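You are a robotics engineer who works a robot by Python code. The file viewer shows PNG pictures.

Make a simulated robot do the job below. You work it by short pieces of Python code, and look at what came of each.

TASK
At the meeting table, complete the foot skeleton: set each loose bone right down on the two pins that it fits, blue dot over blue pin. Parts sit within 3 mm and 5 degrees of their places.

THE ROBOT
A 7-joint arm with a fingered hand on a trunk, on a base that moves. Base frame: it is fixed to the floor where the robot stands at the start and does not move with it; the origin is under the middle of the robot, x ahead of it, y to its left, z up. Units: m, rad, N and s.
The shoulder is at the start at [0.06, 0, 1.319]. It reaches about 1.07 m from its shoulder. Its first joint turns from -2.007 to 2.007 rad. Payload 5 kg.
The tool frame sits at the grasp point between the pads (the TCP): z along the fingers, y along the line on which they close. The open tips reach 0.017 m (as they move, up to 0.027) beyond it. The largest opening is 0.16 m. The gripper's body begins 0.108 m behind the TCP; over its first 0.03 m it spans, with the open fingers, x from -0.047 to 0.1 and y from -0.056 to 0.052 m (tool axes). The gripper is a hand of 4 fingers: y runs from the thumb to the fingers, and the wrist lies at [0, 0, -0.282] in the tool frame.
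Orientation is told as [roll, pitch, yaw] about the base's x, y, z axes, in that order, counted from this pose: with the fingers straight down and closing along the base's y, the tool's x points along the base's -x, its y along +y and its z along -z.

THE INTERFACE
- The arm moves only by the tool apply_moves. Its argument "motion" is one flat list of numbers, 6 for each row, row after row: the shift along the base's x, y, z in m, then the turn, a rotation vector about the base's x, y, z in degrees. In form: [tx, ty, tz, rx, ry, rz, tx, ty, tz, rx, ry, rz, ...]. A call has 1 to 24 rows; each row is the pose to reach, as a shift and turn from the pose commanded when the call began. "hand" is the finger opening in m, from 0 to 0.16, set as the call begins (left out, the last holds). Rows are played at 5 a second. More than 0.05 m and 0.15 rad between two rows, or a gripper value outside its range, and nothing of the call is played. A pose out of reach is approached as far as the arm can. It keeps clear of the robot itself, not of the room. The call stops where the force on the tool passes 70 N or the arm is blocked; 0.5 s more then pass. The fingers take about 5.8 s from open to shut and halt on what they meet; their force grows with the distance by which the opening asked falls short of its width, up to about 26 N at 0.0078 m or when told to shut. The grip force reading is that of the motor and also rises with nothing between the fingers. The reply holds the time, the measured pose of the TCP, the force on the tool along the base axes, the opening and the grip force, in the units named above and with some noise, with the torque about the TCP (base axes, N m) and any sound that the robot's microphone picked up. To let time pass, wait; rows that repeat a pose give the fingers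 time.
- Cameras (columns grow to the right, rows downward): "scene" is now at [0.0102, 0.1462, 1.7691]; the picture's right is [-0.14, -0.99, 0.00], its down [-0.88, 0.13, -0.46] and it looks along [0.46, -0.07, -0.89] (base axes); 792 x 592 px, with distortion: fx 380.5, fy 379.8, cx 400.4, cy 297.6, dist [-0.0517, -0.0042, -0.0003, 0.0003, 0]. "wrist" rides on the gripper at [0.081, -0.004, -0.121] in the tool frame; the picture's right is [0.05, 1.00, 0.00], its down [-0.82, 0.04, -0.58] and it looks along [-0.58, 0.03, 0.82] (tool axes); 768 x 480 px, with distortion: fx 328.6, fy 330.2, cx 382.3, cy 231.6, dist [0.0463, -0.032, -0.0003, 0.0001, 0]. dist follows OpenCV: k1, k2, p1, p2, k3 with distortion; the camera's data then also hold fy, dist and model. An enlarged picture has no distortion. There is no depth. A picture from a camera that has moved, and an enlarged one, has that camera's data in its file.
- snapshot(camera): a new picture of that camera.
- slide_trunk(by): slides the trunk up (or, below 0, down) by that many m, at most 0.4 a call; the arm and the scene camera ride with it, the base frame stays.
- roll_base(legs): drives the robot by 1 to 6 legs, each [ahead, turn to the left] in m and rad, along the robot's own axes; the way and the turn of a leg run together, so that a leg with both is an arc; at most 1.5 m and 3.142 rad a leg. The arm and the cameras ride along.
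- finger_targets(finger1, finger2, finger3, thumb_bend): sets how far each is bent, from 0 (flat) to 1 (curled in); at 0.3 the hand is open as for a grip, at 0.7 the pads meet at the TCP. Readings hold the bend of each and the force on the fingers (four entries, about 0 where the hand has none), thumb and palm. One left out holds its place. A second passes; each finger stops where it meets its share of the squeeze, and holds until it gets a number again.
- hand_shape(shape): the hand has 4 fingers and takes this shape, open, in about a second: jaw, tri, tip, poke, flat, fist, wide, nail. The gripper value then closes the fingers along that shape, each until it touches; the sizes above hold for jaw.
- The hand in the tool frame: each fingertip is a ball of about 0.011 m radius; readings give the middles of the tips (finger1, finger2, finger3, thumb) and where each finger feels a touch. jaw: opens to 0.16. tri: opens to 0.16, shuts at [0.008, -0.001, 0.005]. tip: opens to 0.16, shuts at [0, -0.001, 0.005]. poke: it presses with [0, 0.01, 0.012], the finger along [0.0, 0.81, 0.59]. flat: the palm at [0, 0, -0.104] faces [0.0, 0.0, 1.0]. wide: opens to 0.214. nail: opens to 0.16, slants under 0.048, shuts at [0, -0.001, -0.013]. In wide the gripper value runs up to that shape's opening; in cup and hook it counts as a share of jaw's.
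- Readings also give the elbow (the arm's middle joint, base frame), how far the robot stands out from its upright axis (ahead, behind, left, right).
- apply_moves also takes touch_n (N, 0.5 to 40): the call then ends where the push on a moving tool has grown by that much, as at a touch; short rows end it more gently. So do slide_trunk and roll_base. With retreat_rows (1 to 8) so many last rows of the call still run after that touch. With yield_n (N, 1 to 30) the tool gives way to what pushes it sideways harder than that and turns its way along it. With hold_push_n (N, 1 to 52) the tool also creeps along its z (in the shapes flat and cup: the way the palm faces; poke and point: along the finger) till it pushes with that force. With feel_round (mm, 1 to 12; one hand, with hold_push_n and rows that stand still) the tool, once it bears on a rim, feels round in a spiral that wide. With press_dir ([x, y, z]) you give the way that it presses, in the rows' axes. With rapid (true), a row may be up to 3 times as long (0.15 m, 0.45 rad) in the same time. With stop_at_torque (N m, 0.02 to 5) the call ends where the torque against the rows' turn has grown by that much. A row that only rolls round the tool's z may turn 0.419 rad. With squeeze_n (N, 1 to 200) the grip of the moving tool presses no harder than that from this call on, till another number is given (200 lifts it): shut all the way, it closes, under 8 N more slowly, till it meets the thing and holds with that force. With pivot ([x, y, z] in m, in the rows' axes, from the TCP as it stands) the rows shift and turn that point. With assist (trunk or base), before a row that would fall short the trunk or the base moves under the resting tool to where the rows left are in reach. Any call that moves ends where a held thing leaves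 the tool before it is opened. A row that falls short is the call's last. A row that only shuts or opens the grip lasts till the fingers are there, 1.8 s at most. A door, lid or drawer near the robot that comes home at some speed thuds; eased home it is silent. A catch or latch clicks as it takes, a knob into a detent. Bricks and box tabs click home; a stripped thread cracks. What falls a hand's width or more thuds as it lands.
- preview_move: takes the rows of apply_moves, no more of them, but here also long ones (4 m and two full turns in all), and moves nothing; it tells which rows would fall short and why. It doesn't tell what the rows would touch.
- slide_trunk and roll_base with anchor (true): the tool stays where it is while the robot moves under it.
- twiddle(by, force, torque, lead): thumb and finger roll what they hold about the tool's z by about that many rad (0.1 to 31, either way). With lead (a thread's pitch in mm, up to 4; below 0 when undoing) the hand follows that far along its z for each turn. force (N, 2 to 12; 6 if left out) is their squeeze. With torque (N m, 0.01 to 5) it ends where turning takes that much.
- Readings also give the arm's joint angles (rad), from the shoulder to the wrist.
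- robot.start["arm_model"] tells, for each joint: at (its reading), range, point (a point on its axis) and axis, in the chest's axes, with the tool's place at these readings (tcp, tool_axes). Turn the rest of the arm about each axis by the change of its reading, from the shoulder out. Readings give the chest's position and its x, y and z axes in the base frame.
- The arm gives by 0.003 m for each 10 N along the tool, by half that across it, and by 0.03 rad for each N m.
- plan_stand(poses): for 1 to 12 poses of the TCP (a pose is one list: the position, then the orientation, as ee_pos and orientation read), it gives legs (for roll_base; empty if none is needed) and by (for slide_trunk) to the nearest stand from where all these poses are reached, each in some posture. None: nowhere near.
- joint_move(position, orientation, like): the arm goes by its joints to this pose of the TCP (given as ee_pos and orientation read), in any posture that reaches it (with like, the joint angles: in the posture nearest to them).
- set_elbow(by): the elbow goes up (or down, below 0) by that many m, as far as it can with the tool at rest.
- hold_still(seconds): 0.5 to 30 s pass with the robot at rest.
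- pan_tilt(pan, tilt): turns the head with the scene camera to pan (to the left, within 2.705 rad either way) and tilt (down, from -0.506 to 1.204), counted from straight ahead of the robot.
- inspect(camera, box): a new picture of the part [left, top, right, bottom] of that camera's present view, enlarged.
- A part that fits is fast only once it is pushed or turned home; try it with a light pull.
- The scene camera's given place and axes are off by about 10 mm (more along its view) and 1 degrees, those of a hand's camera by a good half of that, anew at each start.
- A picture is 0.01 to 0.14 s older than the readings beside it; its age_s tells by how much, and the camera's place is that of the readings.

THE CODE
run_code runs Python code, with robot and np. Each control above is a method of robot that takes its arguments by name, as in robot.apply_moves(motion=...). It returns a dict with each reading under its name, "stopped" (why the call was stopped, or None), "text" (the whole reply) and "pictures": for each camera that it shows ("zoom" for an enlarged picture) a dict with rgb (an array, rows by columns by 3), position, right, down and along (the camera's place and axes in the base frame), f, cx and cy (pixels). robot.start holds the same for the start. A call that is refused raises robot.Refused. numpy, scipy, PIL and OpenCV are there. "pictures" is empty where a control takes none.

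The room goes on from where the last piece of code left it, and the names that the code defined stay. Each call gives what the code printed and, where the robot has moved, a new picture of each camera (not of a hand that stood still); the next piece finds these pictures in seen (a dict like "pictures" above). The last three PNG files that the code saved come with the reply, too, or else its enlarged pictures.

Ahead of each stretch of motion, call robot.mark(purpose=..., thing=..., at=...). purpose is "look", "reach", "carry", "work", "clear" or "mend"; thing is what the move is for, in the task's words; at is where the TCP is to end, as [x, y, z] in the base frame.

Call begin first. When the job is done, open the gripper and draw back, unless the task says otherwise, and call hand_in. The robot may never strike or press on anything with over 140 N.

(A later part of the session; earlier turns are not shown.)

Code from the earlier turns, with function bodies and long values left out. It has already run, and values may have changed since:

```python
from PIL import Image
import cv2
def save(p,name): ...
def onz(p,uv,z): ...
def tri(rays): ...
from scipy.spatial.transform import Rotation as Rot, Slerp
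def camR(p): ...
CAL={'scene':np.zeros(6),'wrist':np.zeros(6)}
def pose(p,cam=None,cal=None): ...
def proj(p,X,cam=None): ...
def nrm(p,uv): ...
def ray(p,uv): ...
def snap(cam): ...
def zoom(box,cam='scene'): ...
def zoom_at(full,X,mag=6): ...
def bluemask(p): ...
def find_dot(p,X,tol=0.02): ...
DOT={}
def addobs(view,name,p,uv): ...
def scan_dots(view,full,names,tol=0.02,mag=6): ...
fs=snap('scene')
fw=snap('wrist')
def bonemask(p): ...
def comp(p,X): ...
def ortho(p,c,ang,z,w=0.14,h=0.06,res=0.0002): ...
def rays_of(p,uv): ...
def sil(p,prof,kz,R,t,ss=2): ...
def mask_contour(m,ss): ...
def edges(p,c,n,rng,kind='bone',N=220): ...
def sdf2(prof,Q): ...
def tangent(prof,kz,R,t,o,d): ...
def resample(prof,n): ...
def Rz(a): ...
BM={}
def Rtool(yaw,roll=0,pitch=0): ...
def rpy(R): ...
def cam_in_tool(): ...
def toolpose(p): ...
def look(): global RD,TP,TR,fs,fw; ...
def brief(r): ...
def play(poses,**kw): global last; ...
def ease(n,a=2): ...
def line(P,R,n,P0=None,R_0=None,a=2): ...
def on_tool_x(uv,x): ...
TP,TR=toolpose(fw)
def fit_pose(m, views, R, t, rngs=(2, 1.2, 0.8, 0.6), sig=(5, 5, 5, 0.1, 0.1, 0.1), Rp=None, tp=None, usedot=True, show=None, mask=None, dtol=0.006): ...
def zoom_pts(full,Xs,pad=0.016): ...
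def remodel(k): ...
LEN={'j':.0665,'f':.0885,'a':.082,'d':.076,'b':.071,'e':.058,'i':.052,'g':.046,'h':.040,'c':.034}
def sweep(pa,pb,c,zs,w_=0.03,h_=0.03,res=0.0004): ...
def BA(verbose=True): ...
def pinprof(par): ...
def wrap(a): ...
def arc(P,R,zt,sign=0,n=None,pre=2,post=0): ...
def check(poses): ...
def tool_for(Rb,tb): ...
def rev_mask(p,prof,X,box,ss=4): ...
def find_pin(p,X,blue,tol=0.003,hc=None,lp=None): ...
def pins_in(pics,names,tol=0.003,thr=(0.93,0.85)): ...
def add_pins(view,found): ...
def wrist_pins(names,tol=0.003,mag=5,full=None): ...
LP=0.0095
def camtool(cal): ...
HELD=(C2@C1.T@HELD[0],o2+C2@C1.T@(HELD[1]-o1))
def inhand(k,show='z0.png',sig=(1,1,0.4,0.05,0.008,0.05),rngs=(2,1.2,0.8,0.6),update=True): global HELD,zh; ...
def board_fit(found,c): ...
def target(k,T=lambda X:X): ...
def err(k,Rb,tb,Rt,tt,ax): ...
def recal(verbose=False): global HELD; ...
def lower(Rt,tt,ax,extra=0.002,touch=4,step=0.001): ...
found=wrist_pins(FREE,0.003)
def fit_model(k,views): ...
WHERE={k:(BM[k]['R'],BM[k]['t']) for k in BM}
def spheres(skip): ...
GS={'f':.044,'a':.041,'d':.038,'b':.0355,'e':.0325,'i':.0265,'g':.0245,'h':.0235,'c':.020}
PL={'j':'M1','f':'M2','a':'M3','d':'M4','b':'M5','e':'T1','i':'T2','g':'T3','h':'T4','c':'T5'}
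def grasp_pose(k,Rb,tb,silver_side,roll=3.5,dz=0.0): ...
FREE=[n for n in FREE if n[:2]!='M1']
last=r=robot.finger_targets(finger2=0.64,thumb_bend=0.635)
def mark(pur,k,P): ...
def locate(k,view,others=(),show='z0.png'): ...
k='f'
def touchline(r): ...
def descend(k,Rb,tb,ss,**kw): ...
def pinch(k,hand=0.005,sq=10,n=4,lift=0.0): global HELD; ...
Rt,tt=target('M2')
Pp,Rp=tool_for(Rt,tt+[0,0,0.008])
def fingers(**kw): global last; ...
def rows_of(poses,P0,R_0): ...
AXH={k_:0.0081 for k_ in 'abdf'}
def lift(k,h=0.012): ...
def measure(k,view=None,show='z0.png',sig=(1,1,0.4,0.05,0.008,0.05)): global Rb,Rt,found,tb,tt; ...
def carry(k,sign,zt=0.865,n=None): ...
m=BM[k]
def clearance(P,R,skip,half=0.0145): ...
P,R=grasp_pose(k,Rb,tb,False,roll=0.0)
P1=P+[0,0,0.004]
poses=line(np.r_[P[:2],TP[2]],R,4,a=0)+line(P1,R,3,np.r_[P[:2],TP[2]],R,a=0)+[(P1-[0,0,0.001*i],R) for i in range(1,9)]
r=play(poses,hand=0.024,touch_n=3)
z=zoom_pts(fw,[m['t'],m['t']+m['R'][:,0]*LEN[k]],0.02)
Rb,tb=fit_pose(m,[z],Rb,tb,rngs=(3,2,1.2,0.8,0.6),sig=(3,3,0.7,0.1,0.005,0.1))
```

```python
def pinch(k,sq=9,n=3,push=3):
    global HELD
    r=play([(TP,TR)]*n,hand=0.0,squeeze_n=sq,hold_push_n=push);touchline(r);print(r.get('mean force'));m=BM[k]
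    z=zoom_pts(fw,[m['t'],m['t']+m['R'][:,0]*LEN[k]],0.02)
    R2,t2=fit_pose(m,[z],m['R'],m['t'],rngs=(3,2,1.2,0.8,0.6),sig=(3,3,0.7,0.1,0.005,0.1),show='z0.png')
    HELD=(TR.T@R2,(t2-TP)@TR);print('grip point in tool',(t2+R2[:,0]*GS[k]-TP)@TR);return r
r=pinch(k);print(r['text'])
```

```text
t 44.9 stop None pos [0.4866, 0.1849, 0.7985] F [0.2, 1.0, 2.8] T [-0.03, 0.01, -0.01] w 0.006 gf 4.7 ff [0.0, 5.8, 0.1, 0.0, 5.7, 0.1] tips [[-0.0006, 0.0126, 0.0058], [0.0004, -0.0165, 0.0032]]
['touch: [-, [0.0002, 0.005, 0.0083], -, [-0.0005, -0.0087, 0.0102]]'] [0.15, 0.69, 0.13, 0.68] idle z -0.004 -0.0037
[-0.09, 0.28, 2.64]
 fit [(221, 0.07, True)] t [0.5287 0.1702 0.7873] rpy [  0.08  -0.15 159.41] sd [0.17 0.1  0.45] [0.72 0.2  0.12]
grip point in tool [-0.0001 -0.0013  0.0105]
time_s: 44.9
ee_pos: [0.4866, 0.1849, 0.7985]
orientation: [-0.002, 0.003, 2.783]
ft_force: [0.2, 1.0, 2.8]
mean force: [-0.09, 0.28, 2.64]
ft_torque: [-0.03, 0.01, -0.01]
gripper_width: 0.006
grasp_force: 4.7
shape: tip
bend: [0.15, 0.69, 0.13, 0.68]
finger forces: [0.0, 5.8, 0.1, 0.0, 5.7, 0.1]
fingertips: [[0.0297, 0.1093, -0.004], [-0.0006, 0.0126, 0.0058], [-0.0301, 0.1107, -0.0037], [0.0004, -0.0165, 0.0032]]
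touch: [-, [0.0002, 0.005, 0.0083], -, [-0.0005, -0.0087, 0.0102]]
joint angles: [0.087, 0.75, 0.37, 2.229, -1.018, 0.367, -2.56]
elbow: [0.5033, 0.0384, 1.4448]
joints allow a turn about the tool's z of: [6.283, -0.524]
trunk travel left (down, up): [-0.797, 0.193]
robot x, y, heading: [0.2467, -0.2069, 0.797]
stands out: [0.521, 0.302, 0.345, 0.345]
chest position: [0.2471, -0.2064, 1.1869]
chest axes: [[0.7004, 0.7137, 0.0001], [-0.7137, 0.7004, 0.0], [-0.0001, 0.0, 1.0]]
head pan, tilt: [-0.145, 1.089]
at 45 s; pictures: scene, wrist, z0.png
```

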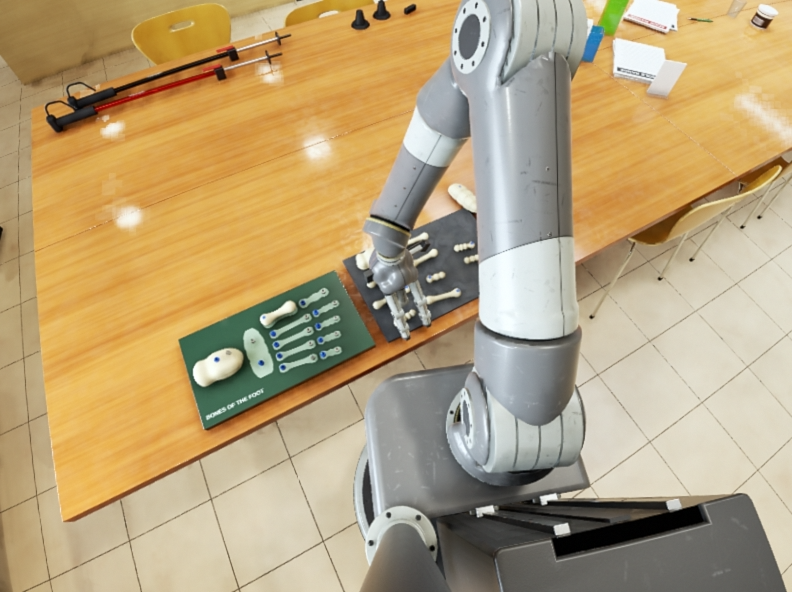

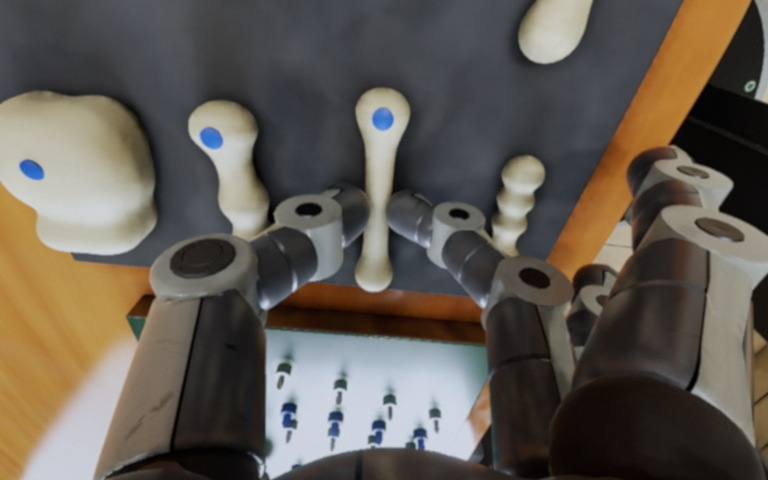

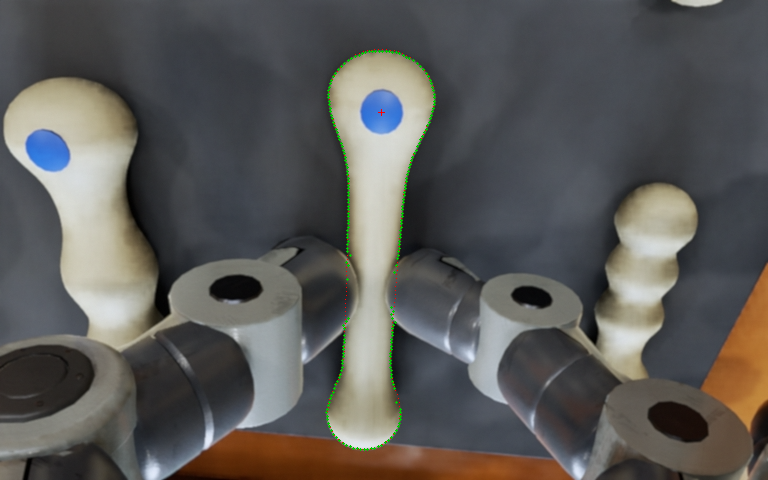

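```python
Rt,tt=target('M2');Pp,Rp=tool_for(Rt,tt+[0,0,0.008]);mark('carry',k,Pp)
ok=lift(k);print(ok);save(zh,'z0.png')
```

```text
t 45.9 stop None pos [0.4873, 0.1838, 0.8088] F [-0.4, -0.1, -0.1] T [0.01, -0.02, 0.0] w 0.0053 gf 4.8 ff [0.0, 4.2, 0.1, 0.0, 4.2, 0.0] tips [[0.0001, 0.0133, 0.0071], [-0.0004, -0.0156, 0.0034]]
['touch: [-, [-0.0003, 0.0052, 0.0102], -, [0.0002, -0.0075, 0.0087]]'] [0.15, 0.69, 0.16, 0.68] idle z -0.0043 -0.003
 fit [(220, 0.08, True)] t [0.5273 0.171  0.7966] rpy [ -1.85  -0.54 159.39] sd [0.27 0.11 0.78] [0.72 0.38 0.12]
 in-hand change mm [ 0.13  0.22 -1.17] deg [-1.98 -0.27 -0.04] in tool [ 0.0437 -0.0011  0.0119]
True
at 46 s; pictures: scene, wrist, z0.png
```

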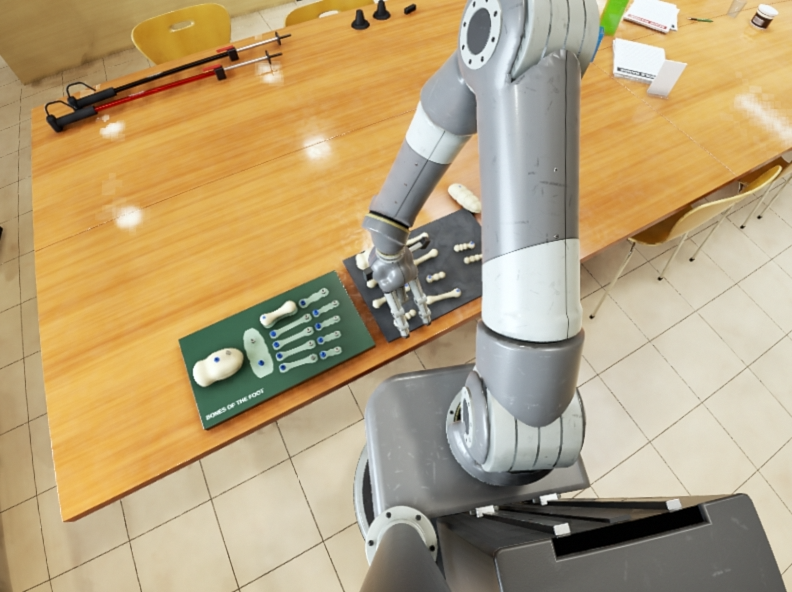

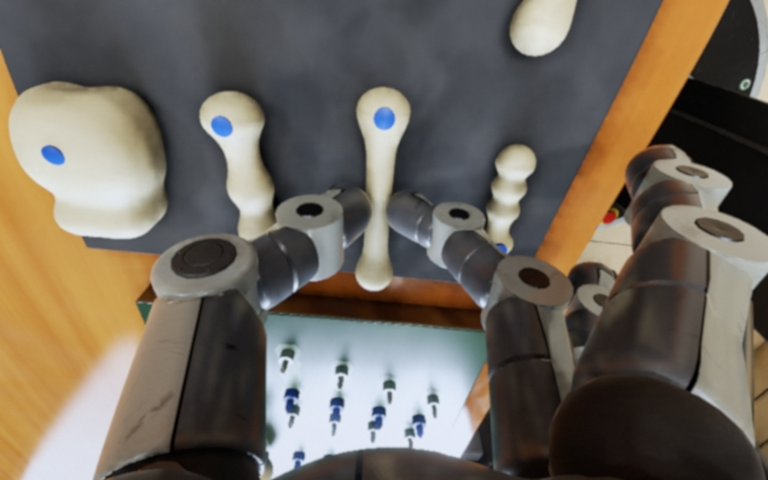

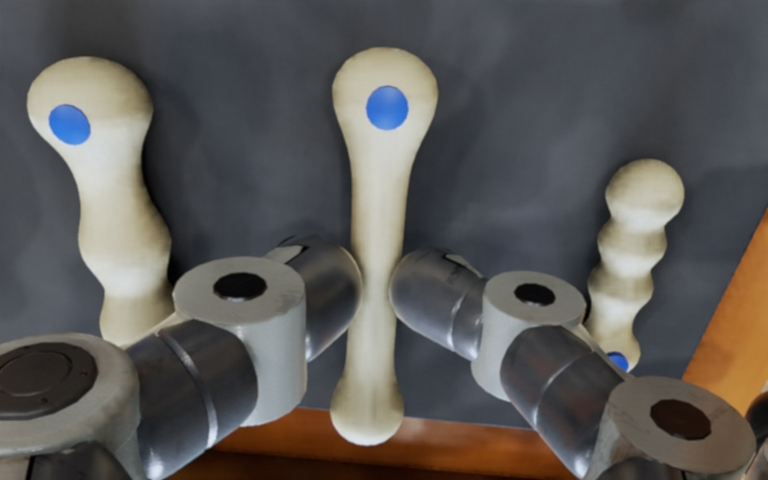

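```python
last=r=robot.hold_still(seconds=1.5);brief(r);touchline(r);look()
Rb,tb=inhand(k,'z0.png',sig=(2,2,2,0.1,0.03,0.1))
```

```text
t 47.4 stop None pos [0.4876, 0.1837, 0.8086] F [0.7, 0.2, 0.1] T [0.01, 0.0, 0.0] w 0.0053 gf 5.2 ff [0.0, 4.2, 0.1, 0.0, 4.1, 0.1] tips [[0.0001, 0.0133, 0.0071], [-0.0004, -0.0156, 0.0034]]
['touch: [-, [-0.0001, 0.0049, 0.0099], -, [0.0004, -0.0066, 0.0087]]'] [0.15, 0.69, 0.16, 0.68] idle z -0.0043 -0.003
 fit [(194, 0.09, True)] t [0.5275 0.1711 0.7961] rpy [ -1.9   -0.73 159.37] sd [0.26 0.12 0.77] [0.75 0.38 0.13]
 in-hand change mm [ 0.12  0.02 -0.39] deg [-0.07 -0.17  0.01] in tool [ 0.0436 -0.0011  0.0123]
at 47 s; pictures: scene, wrist, z0.png
```

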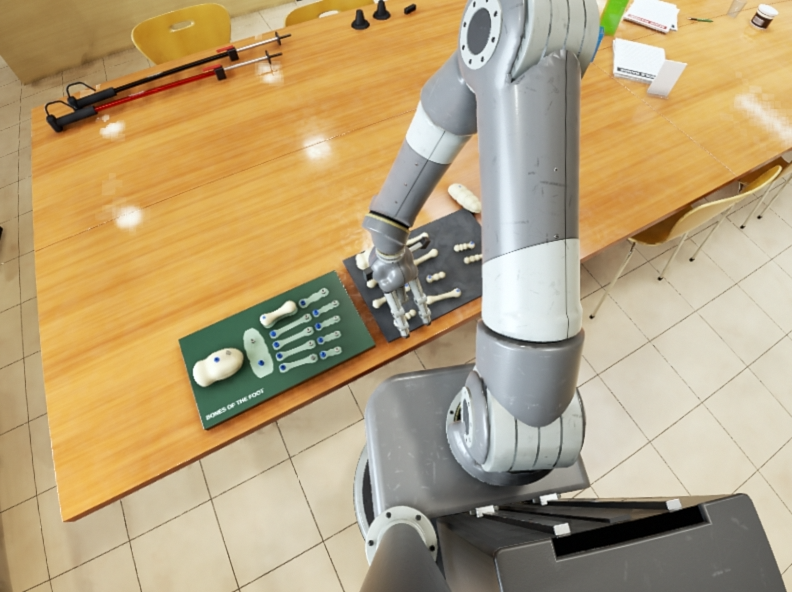

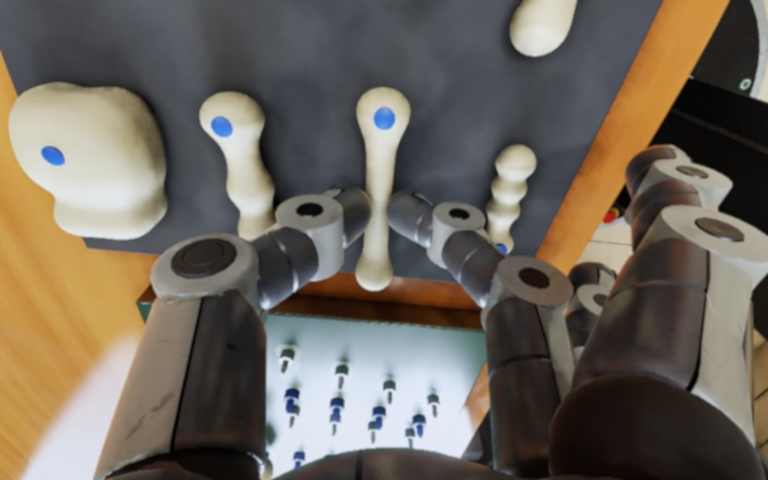

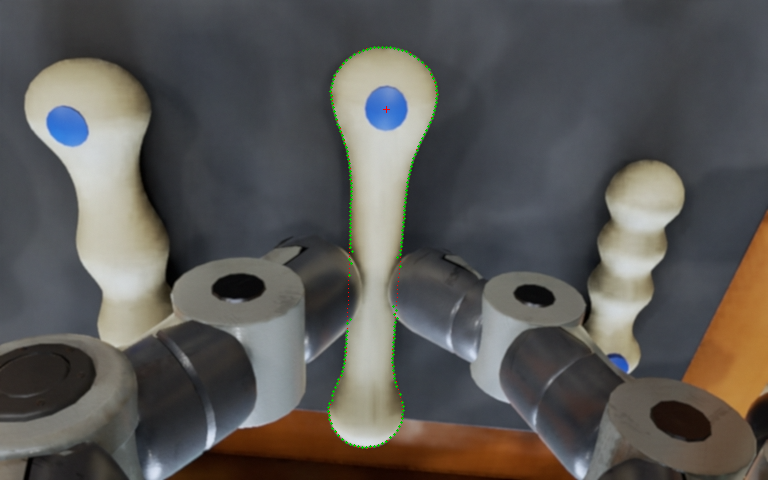

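```python
import os,glob
fl=sorted(glob.glob('*wrist*.png'));print(fl[-8:])
def shift_between(A,B,box):
    l,t,r_,b=box;a=cv2.GaussianBlur(A[t:b,l:r_,0].astype(np.float32),(0,0),1);c=cv2.GaussianBlur(B[t:b,l:r_,0].astype(np.float32),(0,0),1)
    M=np.eye(2,3,dtype=np.float32);cc,M=cv2.findTransformECC(a,c,M,cv2.MOTION_TRANSLATION,(3,100,1e-6));return np.round(M[:,2],2)
for f_ in fl[-8:]:
    A=np.array(Image.open(f_).convert('RGB'))
    try: print(f_,shift_between(A,fw['rgb'],(368,102,400,134)),shift_between(A,fw['rgb'],(350,255,398,294)))
    except Exception as ex: print(f_,'n/a')
```

```text
[]
at 47 s; pictures: none, as the robot has not moved
```

```python
Hk=HELD
for i in range(3): inhand(k,None,sig=(2,2,2,0.1,0.03,0.1))
HELD=Hk
m=BM[k]
Rb,tb=TR@HELD[0],TP+TR@HELD[1]
Rprev=Rb@Rot.from_rotvec([0.07,0.17,-0.01],degrees=True).as_matrix();tprev=tb-Rb@np.array([0.12,0.02,-0.39])/1000
for s_ in (0,0.044,0.088): print(proj(fw,tb+Rb[:,0]*s_)-proj(fw,tprev+Rprev[:,0]*s_))
```

```text
fit [(199, 0.09, True)] t [0.5274 0.1711 0.7959] rpy [ -1.93  -0.79 159.38] sd [0.26 0.12 0.77] [0.75 0.38 0.13]
 in-hand change mm [ 0.06  0.   -0.16] deg [-0.03 -0.06  0.01] in tool [ 0.0436 -0.0011  0.0124]
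 fit [(195, 0.09, True)] t [0.5274 0.1711 0.7959] rpy [ -1.96  -0.8  159.38] sd [0.26 0.12 0.78] [0.75 0.38 0.13]
 in-hand change mm [ 0.01 -0.   -0.04] deg [-0.03 -0.01  0.  ] in tool [ 0.0435 -0.0011  0.0125]
 fit [(197, 0.1, True)] t [0.5274 0.1711 0.7959] rpy [ -1.97  -0.8  159.38] sd [0.27 0.12 0.79] [0.76 0.38 0.13]
 in-hand change mm [ 0.  0. -0.] deg [-0.01 -0.   -0.  ] in tool [ 0.0435 -0.0011  0.0125]
[-0.0011  0.0503]
[ 0.033  -0.0486]
[0.0505 0.0099]
at 47 s; pictures: 277_zoom.png, 278_zoom.png, 279_zoom.png
```

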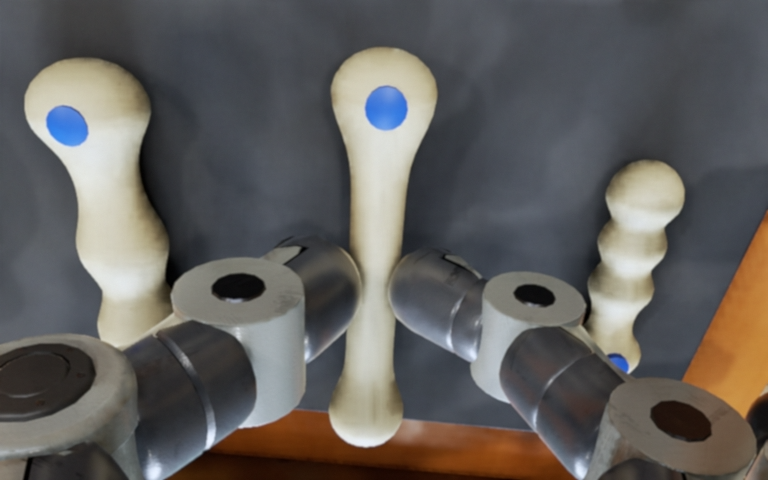

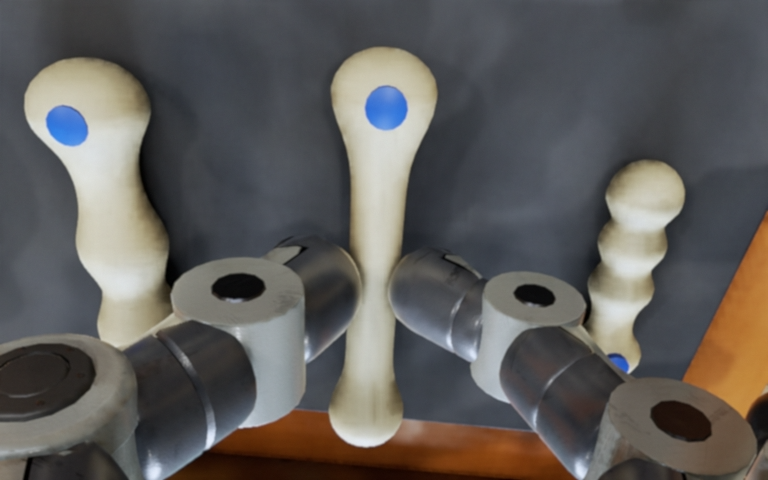

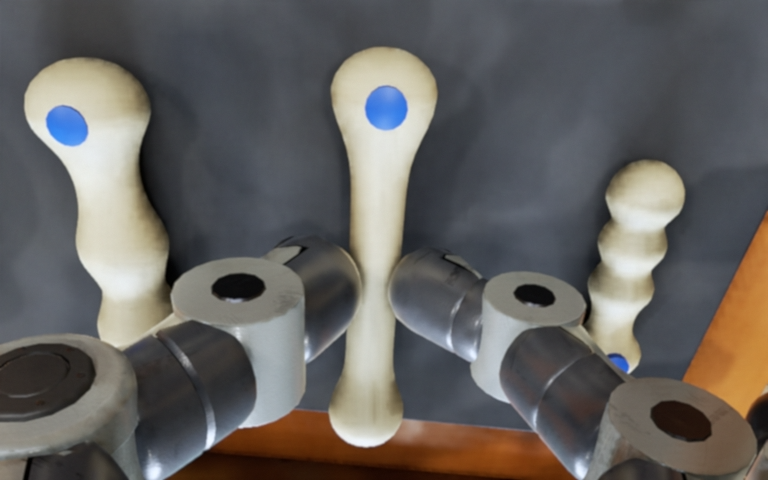

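```python
Rh=HELD[0]@Rot.from_rotvec([0,0.55,0],degrees=True).as_matrix();HELD0=(Rh,np.array([-0.0001,-0.0013,0.0105])-Rh[:,0]*GS[k])
def inhand(k,show='z0.png',sig=(0.4,1,1,0.07,0.008,0.05),rngs=(2,1.2,0.8,0.6),extra=()):
    global HELD,zh
    m=BM[k];g=GS[k];m2=dict(m,prof=m['prof']-[g,0],dot=m['dot']-[g,0,0]);Rb,tb=TR@HELD[0],TP+TR@HELD[1];Rp,tp=TR@HELD0[0],TP+TR@HELD0[1]
    zh=zoom_pts(fw,[tb,tb+Rb[:,0]*LEN[k]],0.02)
    R2,t2=fit_pose(m2,[zh,*extra],Rb,tb+Rb[:,0]*g,rngs=rngs,sig=sig,show=show,Rp=Rp,tp=tp+Rp[:,0]*g)
    print(' in-hand change since last mm',np.round((t2-tb-Rb[:,0]*g)@Rb*1000,2),'deg',np.round(Rot.from_matrix(Rb.T@R2).as_rotvec(degrees=True),2),'grip pt in tool',(t2-TP)@TR)
    t2=t2-R2[:,0]*g;HELD=(TR.T@R2,(t2-TP)@TR)
    return R2,t2
def scene_view(k,T):
    # scene close-up, shifted so that its pins agree with those the wrist camera sees
    Rt,tt=target(PL[k],T);z=zoom_pts(fs,[tt,tt+Rt[:,0]*LEN[k]],0.055);fo=pins_in([z],FREE,0.004)
    if not fo: return None
    ds=[]
    for n,v in fo.items():
        o,d=ray(z,v[1]);X=T(DOT[n]);ds.append(X-(o+d*((X-o)@d)))
    z['position']=z['position']+np.median(ds,0);print(' scene pins',len(fo),np.round(np.median(ds,0)*1000,2),np.round(np.std(ds,0)*1000,2));return z
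def measure(k,view=None,show='z0.png',scene=False,**kw):
    global Rb,tb,Rt,tt,found,TB
    found=wrist_pins(FREE,0.004)
    if view:
        T=board_fit(found,DOT[PL[k]+'b'])
        good={n:v for n,v in found.items() if np.linalg.norm(np.cross(T(DOT[n])-ray(v[0],v[1])[0],ray(v[0],v[1])[1]))<0.0003}
        if len(good)>=4:
            for n,v in good.items(): addobs(view,n,v[0],v[1])
            recal();found=good
    Rb,tb=inhand(k,show,**kw);TB=board_fit(found,DOT[PL[k]+'b']);Rt,tt=target(PL[k],TB);err(k,Rb,tb,Rt,tt,AXH[k])
    if scene:
        z=scene_view(k,TB)
        if z is not None: Rb,tb=inhand(k,show,extra=[z],**kw);err(k,Rb,tb,Rt,tt,AXH[k])
def recal(verbose=False):
    global HELD,HELD0
    o1,C1=camtool(CAL['wrist']);BA(verbose);o2,C2=camtool(CAL['wrist'])
    HELD,HELD0=[(C2@C1.T@H[0],o2+C2@C1.T@(H[1]-o1)) for H in (HELD,HELD0)]
inhand(k,None)
Rt,tt=target('M2');Pp,Rp=tool_for(Rt,tt+[0,0,AXH[k]]);print(Pp,rpy(Rp),clearance(Pp,Rp,k))
r=carry(k,-1,zt=0.86,n=23)
if r: measure(k,'w8',scene=True)
```

```text
fit [(197, 0.07, True)] t [0.4866 0.1865 0.7972] rpy [ -1.91  -0.34 159.38] sd [0.21 0.08 0.45] [0.74 0.28 0.13]
 in-hand change since last mm [-0.31 -0.03  0.61] deg [-0.01  0.39  0.03] grip pt in tool [-0.0001 -0.0011  0.0112]
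[0.2735 0.3341 0.8182] [  1.8783   0.2434 -22.3504] {'finger': ('j', 0.7)}
rows 24 max step 0.028 0.145
every row is in reach
fingertips at the last pose, as now bent (base frame): [[0.288, 0.445, 0.843], [0.28, 0.345, 0.828], [0.344, 0.422, 0.841], [0.269, 0.318, 0.83]]
t 52.6 stop None pos [0.2744, 0.3322, 0.8353] F [-0.3, -0.6, 0.6] T [0.0, 0.02, 0.0] w 0.0053 gf 5.1 ff [0.0, 4.2, 0.0, 0.0, 4.1, 0.0] tips [[0.0001, 0.0133, 0.0071], [-0.0004, -0.0156, 0.0034]]
['touch: [-, [0.0006, 0.0053, 0.0101], -, [-0.0004, -0.007, 0.0088]]'] [0.15, 0.69, 0.16, 0.68] idle z -0.0043 -0.003
 board shift mm [ 0.52 -1.21 -1.02] deg 0.11 {'T1s': 0.08, 'T2s': 0.03, 'T3s': 0.18, 'M3b': 0.18, 'M4b': 0.07, 'M4s': 0.14, 'M5b': 0.15, 'M5s': 0.28}
scene [-2.73 11.93 -7.71  5.95  4.11  0.91] [1.14 1.2  1.22 1.13 1.11 1.13]
wrist [ 0.64  3.67 -5.79  1.97  1.89 -4.46] [0.4  0.57 0.51 1.36 1.21 1.08] rms 0.051 gap res [ 1.0148 -0.1055] cam in tool [ 0.0816 -0.003  -0.1276]
 fit [(212, 0.09, True)] t [0.2741 0.332  0.823 ] rpy [  0.05   0.22 -22.21] sd [0.22 0.07 0.45] [0.73 0.28 0.12]
 in-hand change since last mm [-0.16  0.01 -0.11] deg [-0.21  0.13  0.02] grip pt in tool [ 0.0004 -0.0008  0.0115]
 board shift mm [ 0.06 -0.29 -0.53] deg 0.01 {'T1s': 0.01, 'T2s': 0.01, 'T3s': 0.01, 'M3b': 0.06, 'M4b': 0.02, 'M4s': 0.02, 'M5b': 0.04, 'M5s': 0.03}
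 hole-pin (along,side,up) mm [ 0.63 -0.55 16.85]
 hole-pin (along,side,up) mm [ 0.63 -0.24 16.51]
 rpy err [0.05 0.22 0.2 ]
 scene pins 8 [-0.2  -0.14 -0.09] [0.11 0.05 0.04]
 fit [(210, 0.1, True), (148, 0.1, True)] t [0.2743 0.332  0.8226] rpy [  0.21  -0.   -22.25] sd [0.12 0.07 0.25] [0.71 0.22 0.12]
 in-hand change since last mm [ 0.21  0.02 -0.42] deg [ 0.16 -0.22 -0.04] grip pt in tool [ 0.0002 -0.0008  0.012 ]
 hole-pin (along,side,up) mm [ 0.87 -0.48 16.26]
 hole-pin (along,side,up) mm [ 0.87 -0.22 16.26]
 rpy err [ 0.21 -0.    0.17]
at 53 s; pictures: scene, wrist, z0.png
```

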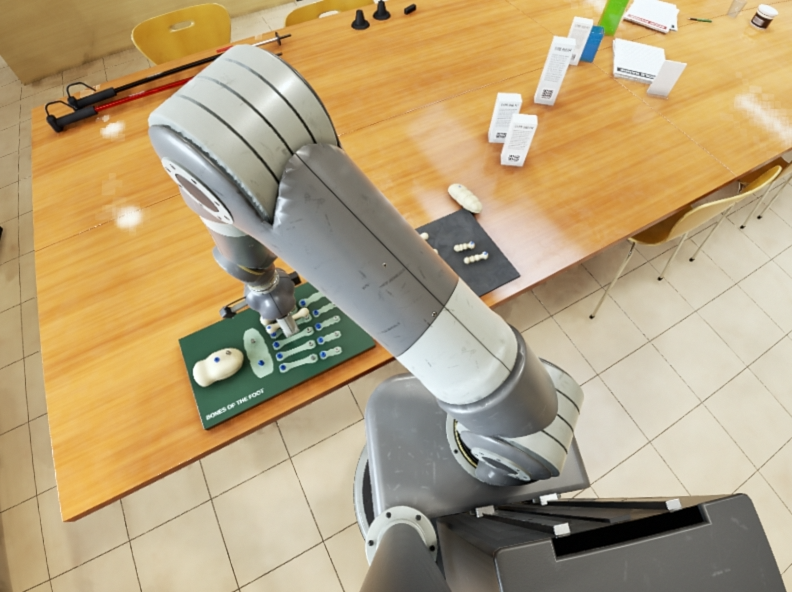

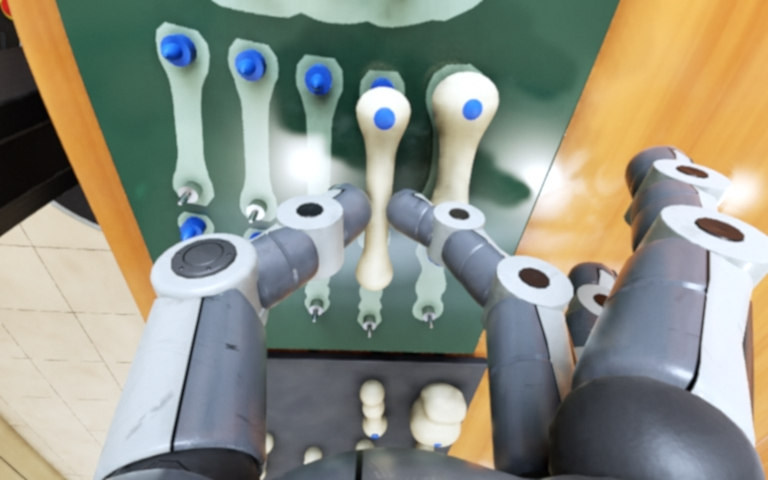

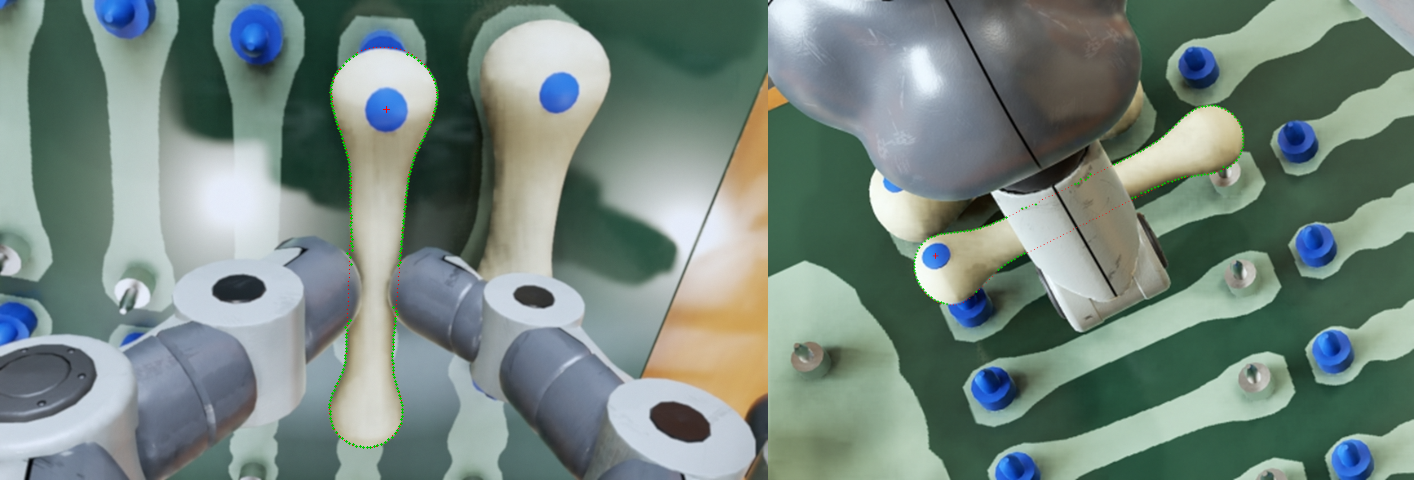

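```python
def lower(k,extra=0.0035,touch=4):
    ax=AXH[k];P1,R=tool_for(Rt,tt+[0,0,ax+LP+0.0015]);D=LP+0.0015+extra;n=int(np.ceil(D/0.0013))
    r=play(line(P1,R,max(2,int(np.linalg.norm(P1-TP)/0.003)+1),a=0)+[(P1-[0,0,D*i/n],R) for i in range(1,n+1)],touch_n=touch);touchline(r);return r
r=lower(k)
measure(k,scene=True,sig=(0.7,1,1.5,0.07,0.03,0.05))
```

```text
t 56.1 stop stopped in row 14: the force on the tool changed by as much as was asked; the commanded pose now lies on the row's line, as far along as the tool got pos [0.2732, 0.3338, 0.817] F [-1.0, 0.0, 1.7] T [0.08, 0.01, 0.0] w 0.0052 gf 4.7 ff [0.0, 5.8, 0.0, 0.0, 5.0, 0.0] tips [[0.0001, 0.0133, 0.0071], [-0.0004, -0.0156, 0.0034]]
['touch: [-, [-0.0001, 0.0082, 0.0086], -, [-0.0006, -0.0072, 0.0099]]'] [0.15, 0.69, 0.16, 0.68] idle z -0.0043 -0.003
 fit [(192, 0.13, True)] t [0.2722 0.3327 0.8062] rpy [  0.17  -0.34 -22.5 ] sd [0.28 0.08 0.63] [0.76 0.42 0.14]
 in-hand change since last mm [ 0.02 -0.13  0.34] deg [ 0.17 -0.5   0.09] grip pt in tool [ 0.0001 -0.001   0.0116]
 board shift mm [-0.81 -0.53 -0.19] deg -0.04 {'T1s': 0.03, 'T2s': 0.01, 'T3s': 0.02, 'M3b': 0.05, 'M4b': 0.03, 'M5b': 0.05, 'M5s': 0.08}
 hole-pin (along,side,up) mm [-0.59  0.11 -0.76]
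 hole-pin (along,side,up) mm [-0.6   0.06 -0.24]
 rpy err [ 0.17 -0.34 -0.03]
 scene pins 8 [-1.13 -0.35 -0.37] [0.09 0.07 0.1 ]
 fit [(218, 0.14, True), (151, 0.11, True)] t [0.2723 0.3326 0.8058] rpy [  0.16  -0.54 -22.52] sd [0.13 0.08 0.27] [0.72 0.27 0.13]
 in-hand change since last mm [ 0.19 -0.01 -0.4 ] deg [-0.01 -0.2  -0.02] grip pt in tool [-0.0001 -0.001   0.012 ]
 hole-pin (along,side,up) mm [-0.38  0.11 -1.3 ]
 hole-pin (along,side,up) mm [-0.38  0.04 -0.48]
 rpy err [ 0.16 -0.54 -0.04]
at 56 s; pictures: scene, wrist, z0.png
```

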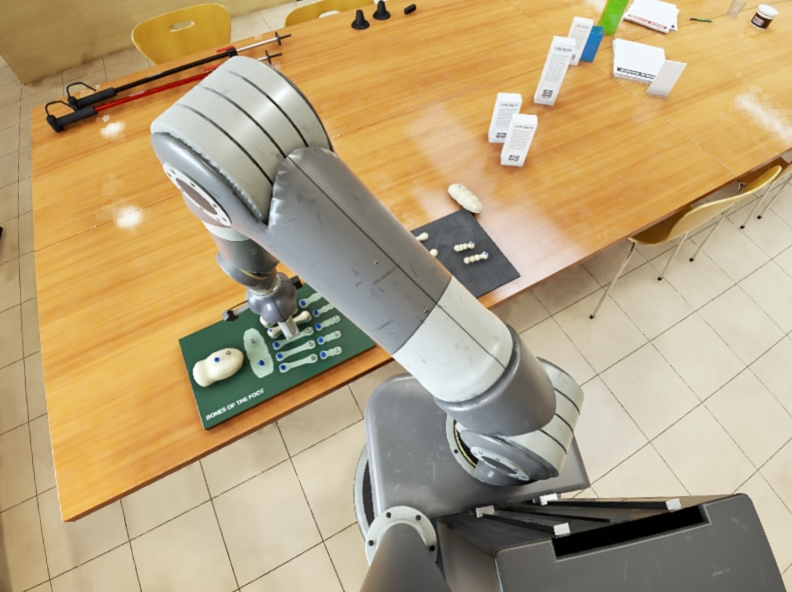

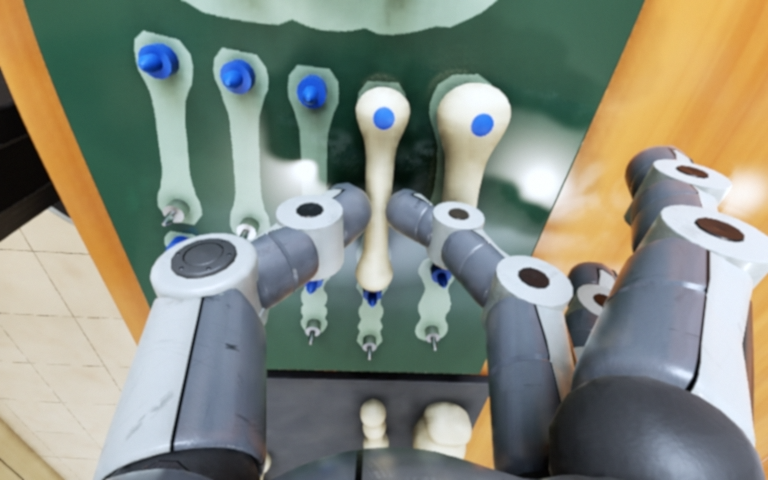

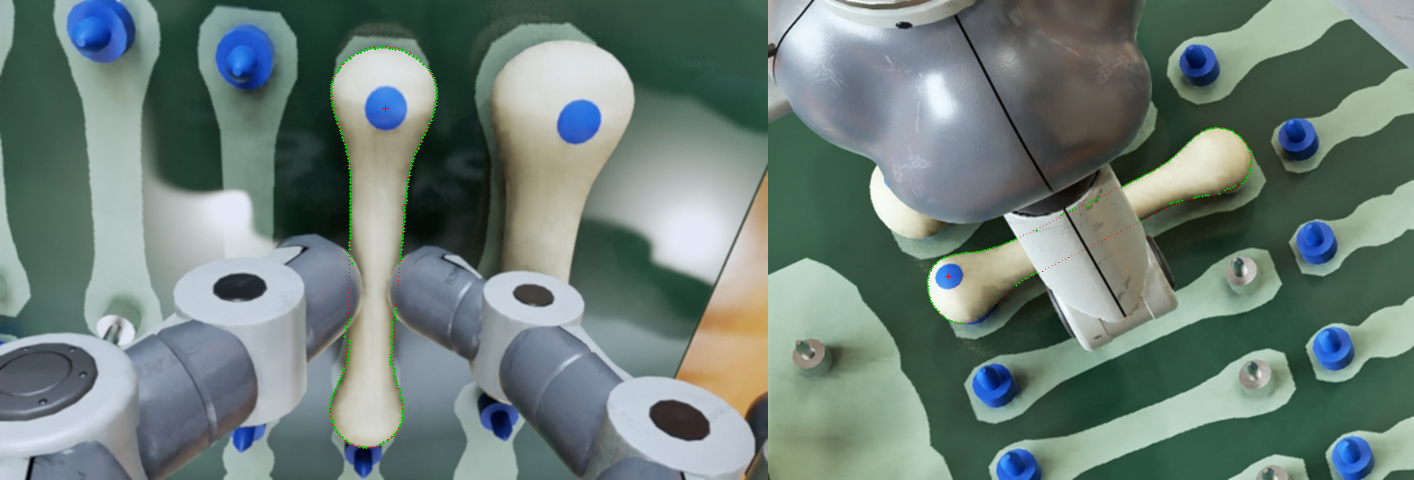

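```python
def release(k,hand=0.017,side=-0.002,up=0.003):
    global FREE
    mark('clear',k,TP+[0,0,0.04]);y=TR[:,1]*[1,1,0]
    r=play([(TP+y*side*a+[0,0,up*b],TR) for a,b in ((0.2,0.3),(0.6,0.6),(1,1))],hand=hand);touchline(r)
    FREE=[n for n in FREE if n[:-1]!=PL[k]];R_,t_=target(PL[k]);WHERE[k]=(R_,t_+[0,0,AXH[k]]);return r
AXH.update({k_:0.0073 for k_ in 'abdf'});AXH.update({k_:0.0069 for k_ in 'cghi'});AXH['e']=0.0093
r=release(k)
def seated(k,views=None,show=None):
    m=BM[k];R_,t_=target(PL[k]);z=scene_view(k,lambda X:X)
    Rb,tb=fit_pose(m,[z],R_,t_+[0,0,AXH[k]],rngs=(2,1.2,0.8,0.6),sig=(0.5,0.4,3,0.05,0.05,0.01),show=show);err(k,Rb,tb,R_,t_,AXH[k])
seated(k,show='z0.png')
```

```text
t 57.1 stop None pos [0.2737, 0.3326, 0.819] F [-0.8, -0.5, 0.3] T [0.03, 0.0, -0.02] w 0.0143 gf 0.2 ff [0.1, 0.8, 0.0, 0.0, 0.0, 0.1] tips [[-0.0005, 0.0184, 0.0058], [0.0001, -0.0216, 0.0048]]
['touch: [-, [0.0007, 0.0331, 0.0068], -, -]'] [0.1, 0.66, 0.1, 0.66] idle z -0.0073 -0.0072
 scene pins 8 [-0.2   0.27  0.09] [0.12 0.05 0.05]
 fit [(164, 0.12, True)] t [0.2329 0.3497 0.8052] rpy [  0.81  -0.29 -22.43] sd [0.22 0.38 0.93] [1.9  1.04 0.49]
 hole-pin (along,side,up) mm [ 0.07  0.09 -0.85]
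 hole-pin (along,side,up) mm [ 0.07  0.08 -0.4 ]
 rpy err [ 0.81 -0.29 -0.  ]
at 57 s; pictures: scene, wrist, z0.png
```

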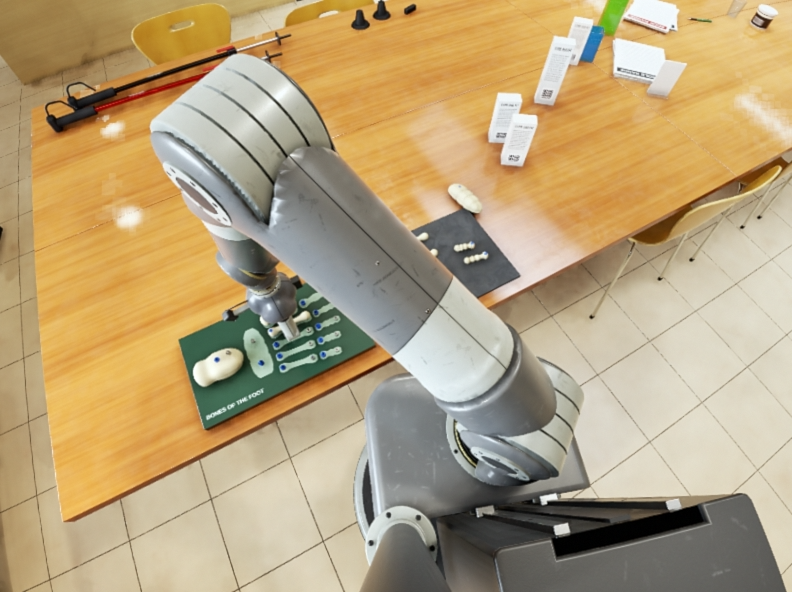

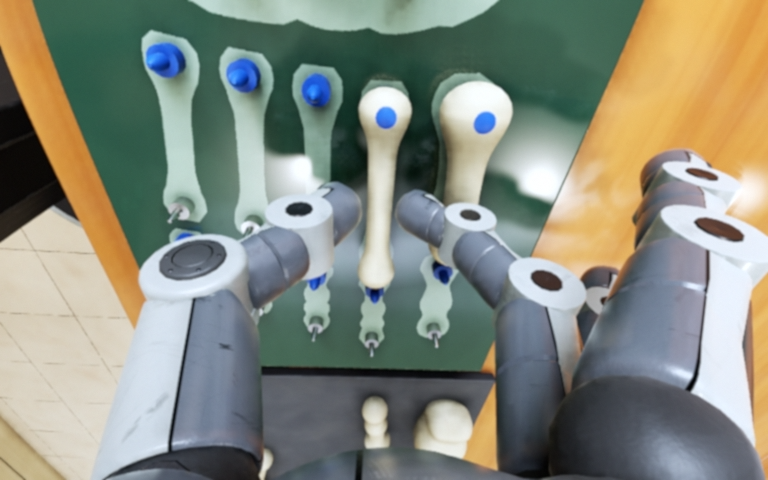

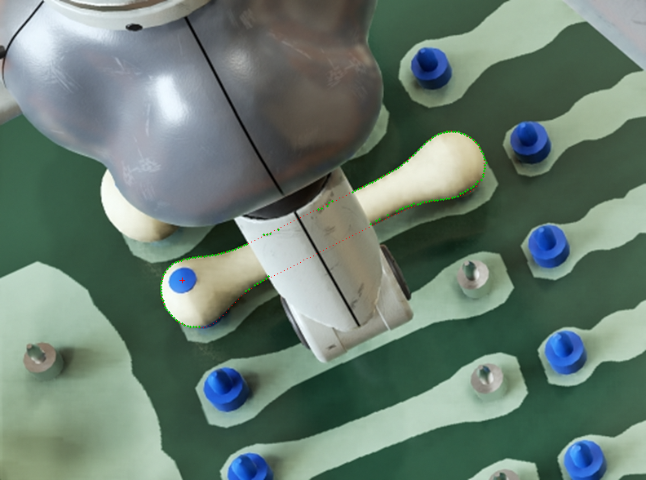

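```python
def goto(k,ss,sign=0,roll=0.0,n=None,hand=None,zt=0.86,pre=3,dry=False):
    P,R=grasp_pose(k,*WHERE[k],ss,roll=roll);poses=arc(P+[0,0,0.024],R,zt,sign,pre=pre,post=1,n=n)
    print(clearance(P,R,k,0.022))
    if 'every row is in reach' not in check(poses) or dry: return None
    mark('reach',k,P);r=play(poses,**({} if hand is None else dict(hand=hand)));print(r['joint angles'],r['bend']);return r
k='a'
if goto(k,False):
    Rb,tb=locate(k,'w9',['b','c','tal','e','h'])
    seated('f',show='z1.png');seated('j')
```

```text
{}
rows 17 max step 0.038 0.008
every row is in reach
fingertips at the last pose, as now bent (base frame): [[0.684, 0.369, 0.829], [0.667, 0.268, 0.816], [0.738, 0.341, 0.829], [0.649, 0.234, 0.817]]
t 61.0 stop None pos [0.6587, 0.2514, 0.8223] F [0.6, 0.1, 0.2] T [0.01, -0.04, -0.02] w 0.0155 gf 0.0 ff [0.0, 0.1, 0.0, 0.1, 0.0, 0.0] tips [[-0.0005, 0.0196, 0.0062], [0.0003, -0.0217, 0.0063]]
[-0.136, 0.846, -0.11, 1.744, -0.016, 0.649, -0.536] [0.01, 0.66, 0.02, 0.66]
w9 a (array([393.3856, 264.27  ]), array([8.3, 8.6])) True
w9 b (array([401.8341, 263.6717]), array([8.3, 8.8])) True
w9 c (array([411.858, 259.826]), array([8.2, 9.3])) True
w9 h (array([406.7138, 246.9788]), array([ 3.9, 12.3])) False
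scene [-2.82 11.96 -8.55  6.12  4.42  1.96] [1.14 1.18 1.16 1.12 1.08 1.06]
wrist [ 0.51  3.33 -6.16  1.48  0.94 -3.78] [0.36 0.51 0.49 1.33 1.08 1.04] rms 0.051 gap res [ 0.6221 -0.1121] cam in tool [ 0.0821 -0.0032 -0.1277]
a t [0.6223 0.2686 0.7869] rpy [  0.    0.  -27.1] kz 1.01 dot [ 0.   0.  11.2] med 0.17
 fit [(248, 0.05, True)] t [0.6231 0.2685 0.7873] rpy [  0.04  -0.03 -27.53] sd [0.17 0.1  0.47] [0.7  0.21 0.12]
 scene pins 8 [-0.14  0.28  0.11] [0.07 0.03 0.04]
 fit [(228, 0.16, True)] t [0.2332 0.35   0.8053] rpy [  1.    -0.31 -22.48] sd [0.23 0.38 0.92] [1.83 1.05 0.49]
 hole-pin (along,side,up) mm [ 0.09  0.12 -0.72]
 hole-pin (along,side,up) mm [ 0.09  0.13 -0.24]
 rpy err [ 1.   -0.31  0.  ]
 scene pins 3 [-0.07  0.43  0.19] [0.07 0.04 0.04]
 fit [(182, 0.1, True)] t [0.2456 0.384  0.8097] rpy [ -0.63   0.19 -19.44] sd [0.22 0.39 0.82] [1.67 0.92 0.49]
 hole-pin (along,side,up) mm [ 0.19 -0.06  1.01]
 hole-pin (along,side,up) mm [ 0.19 -0.    0.79]
 rpy err [-0.63  0.19  0.05]
at 61 s; pictures: scene, wrist, z0.png, z1.png
```

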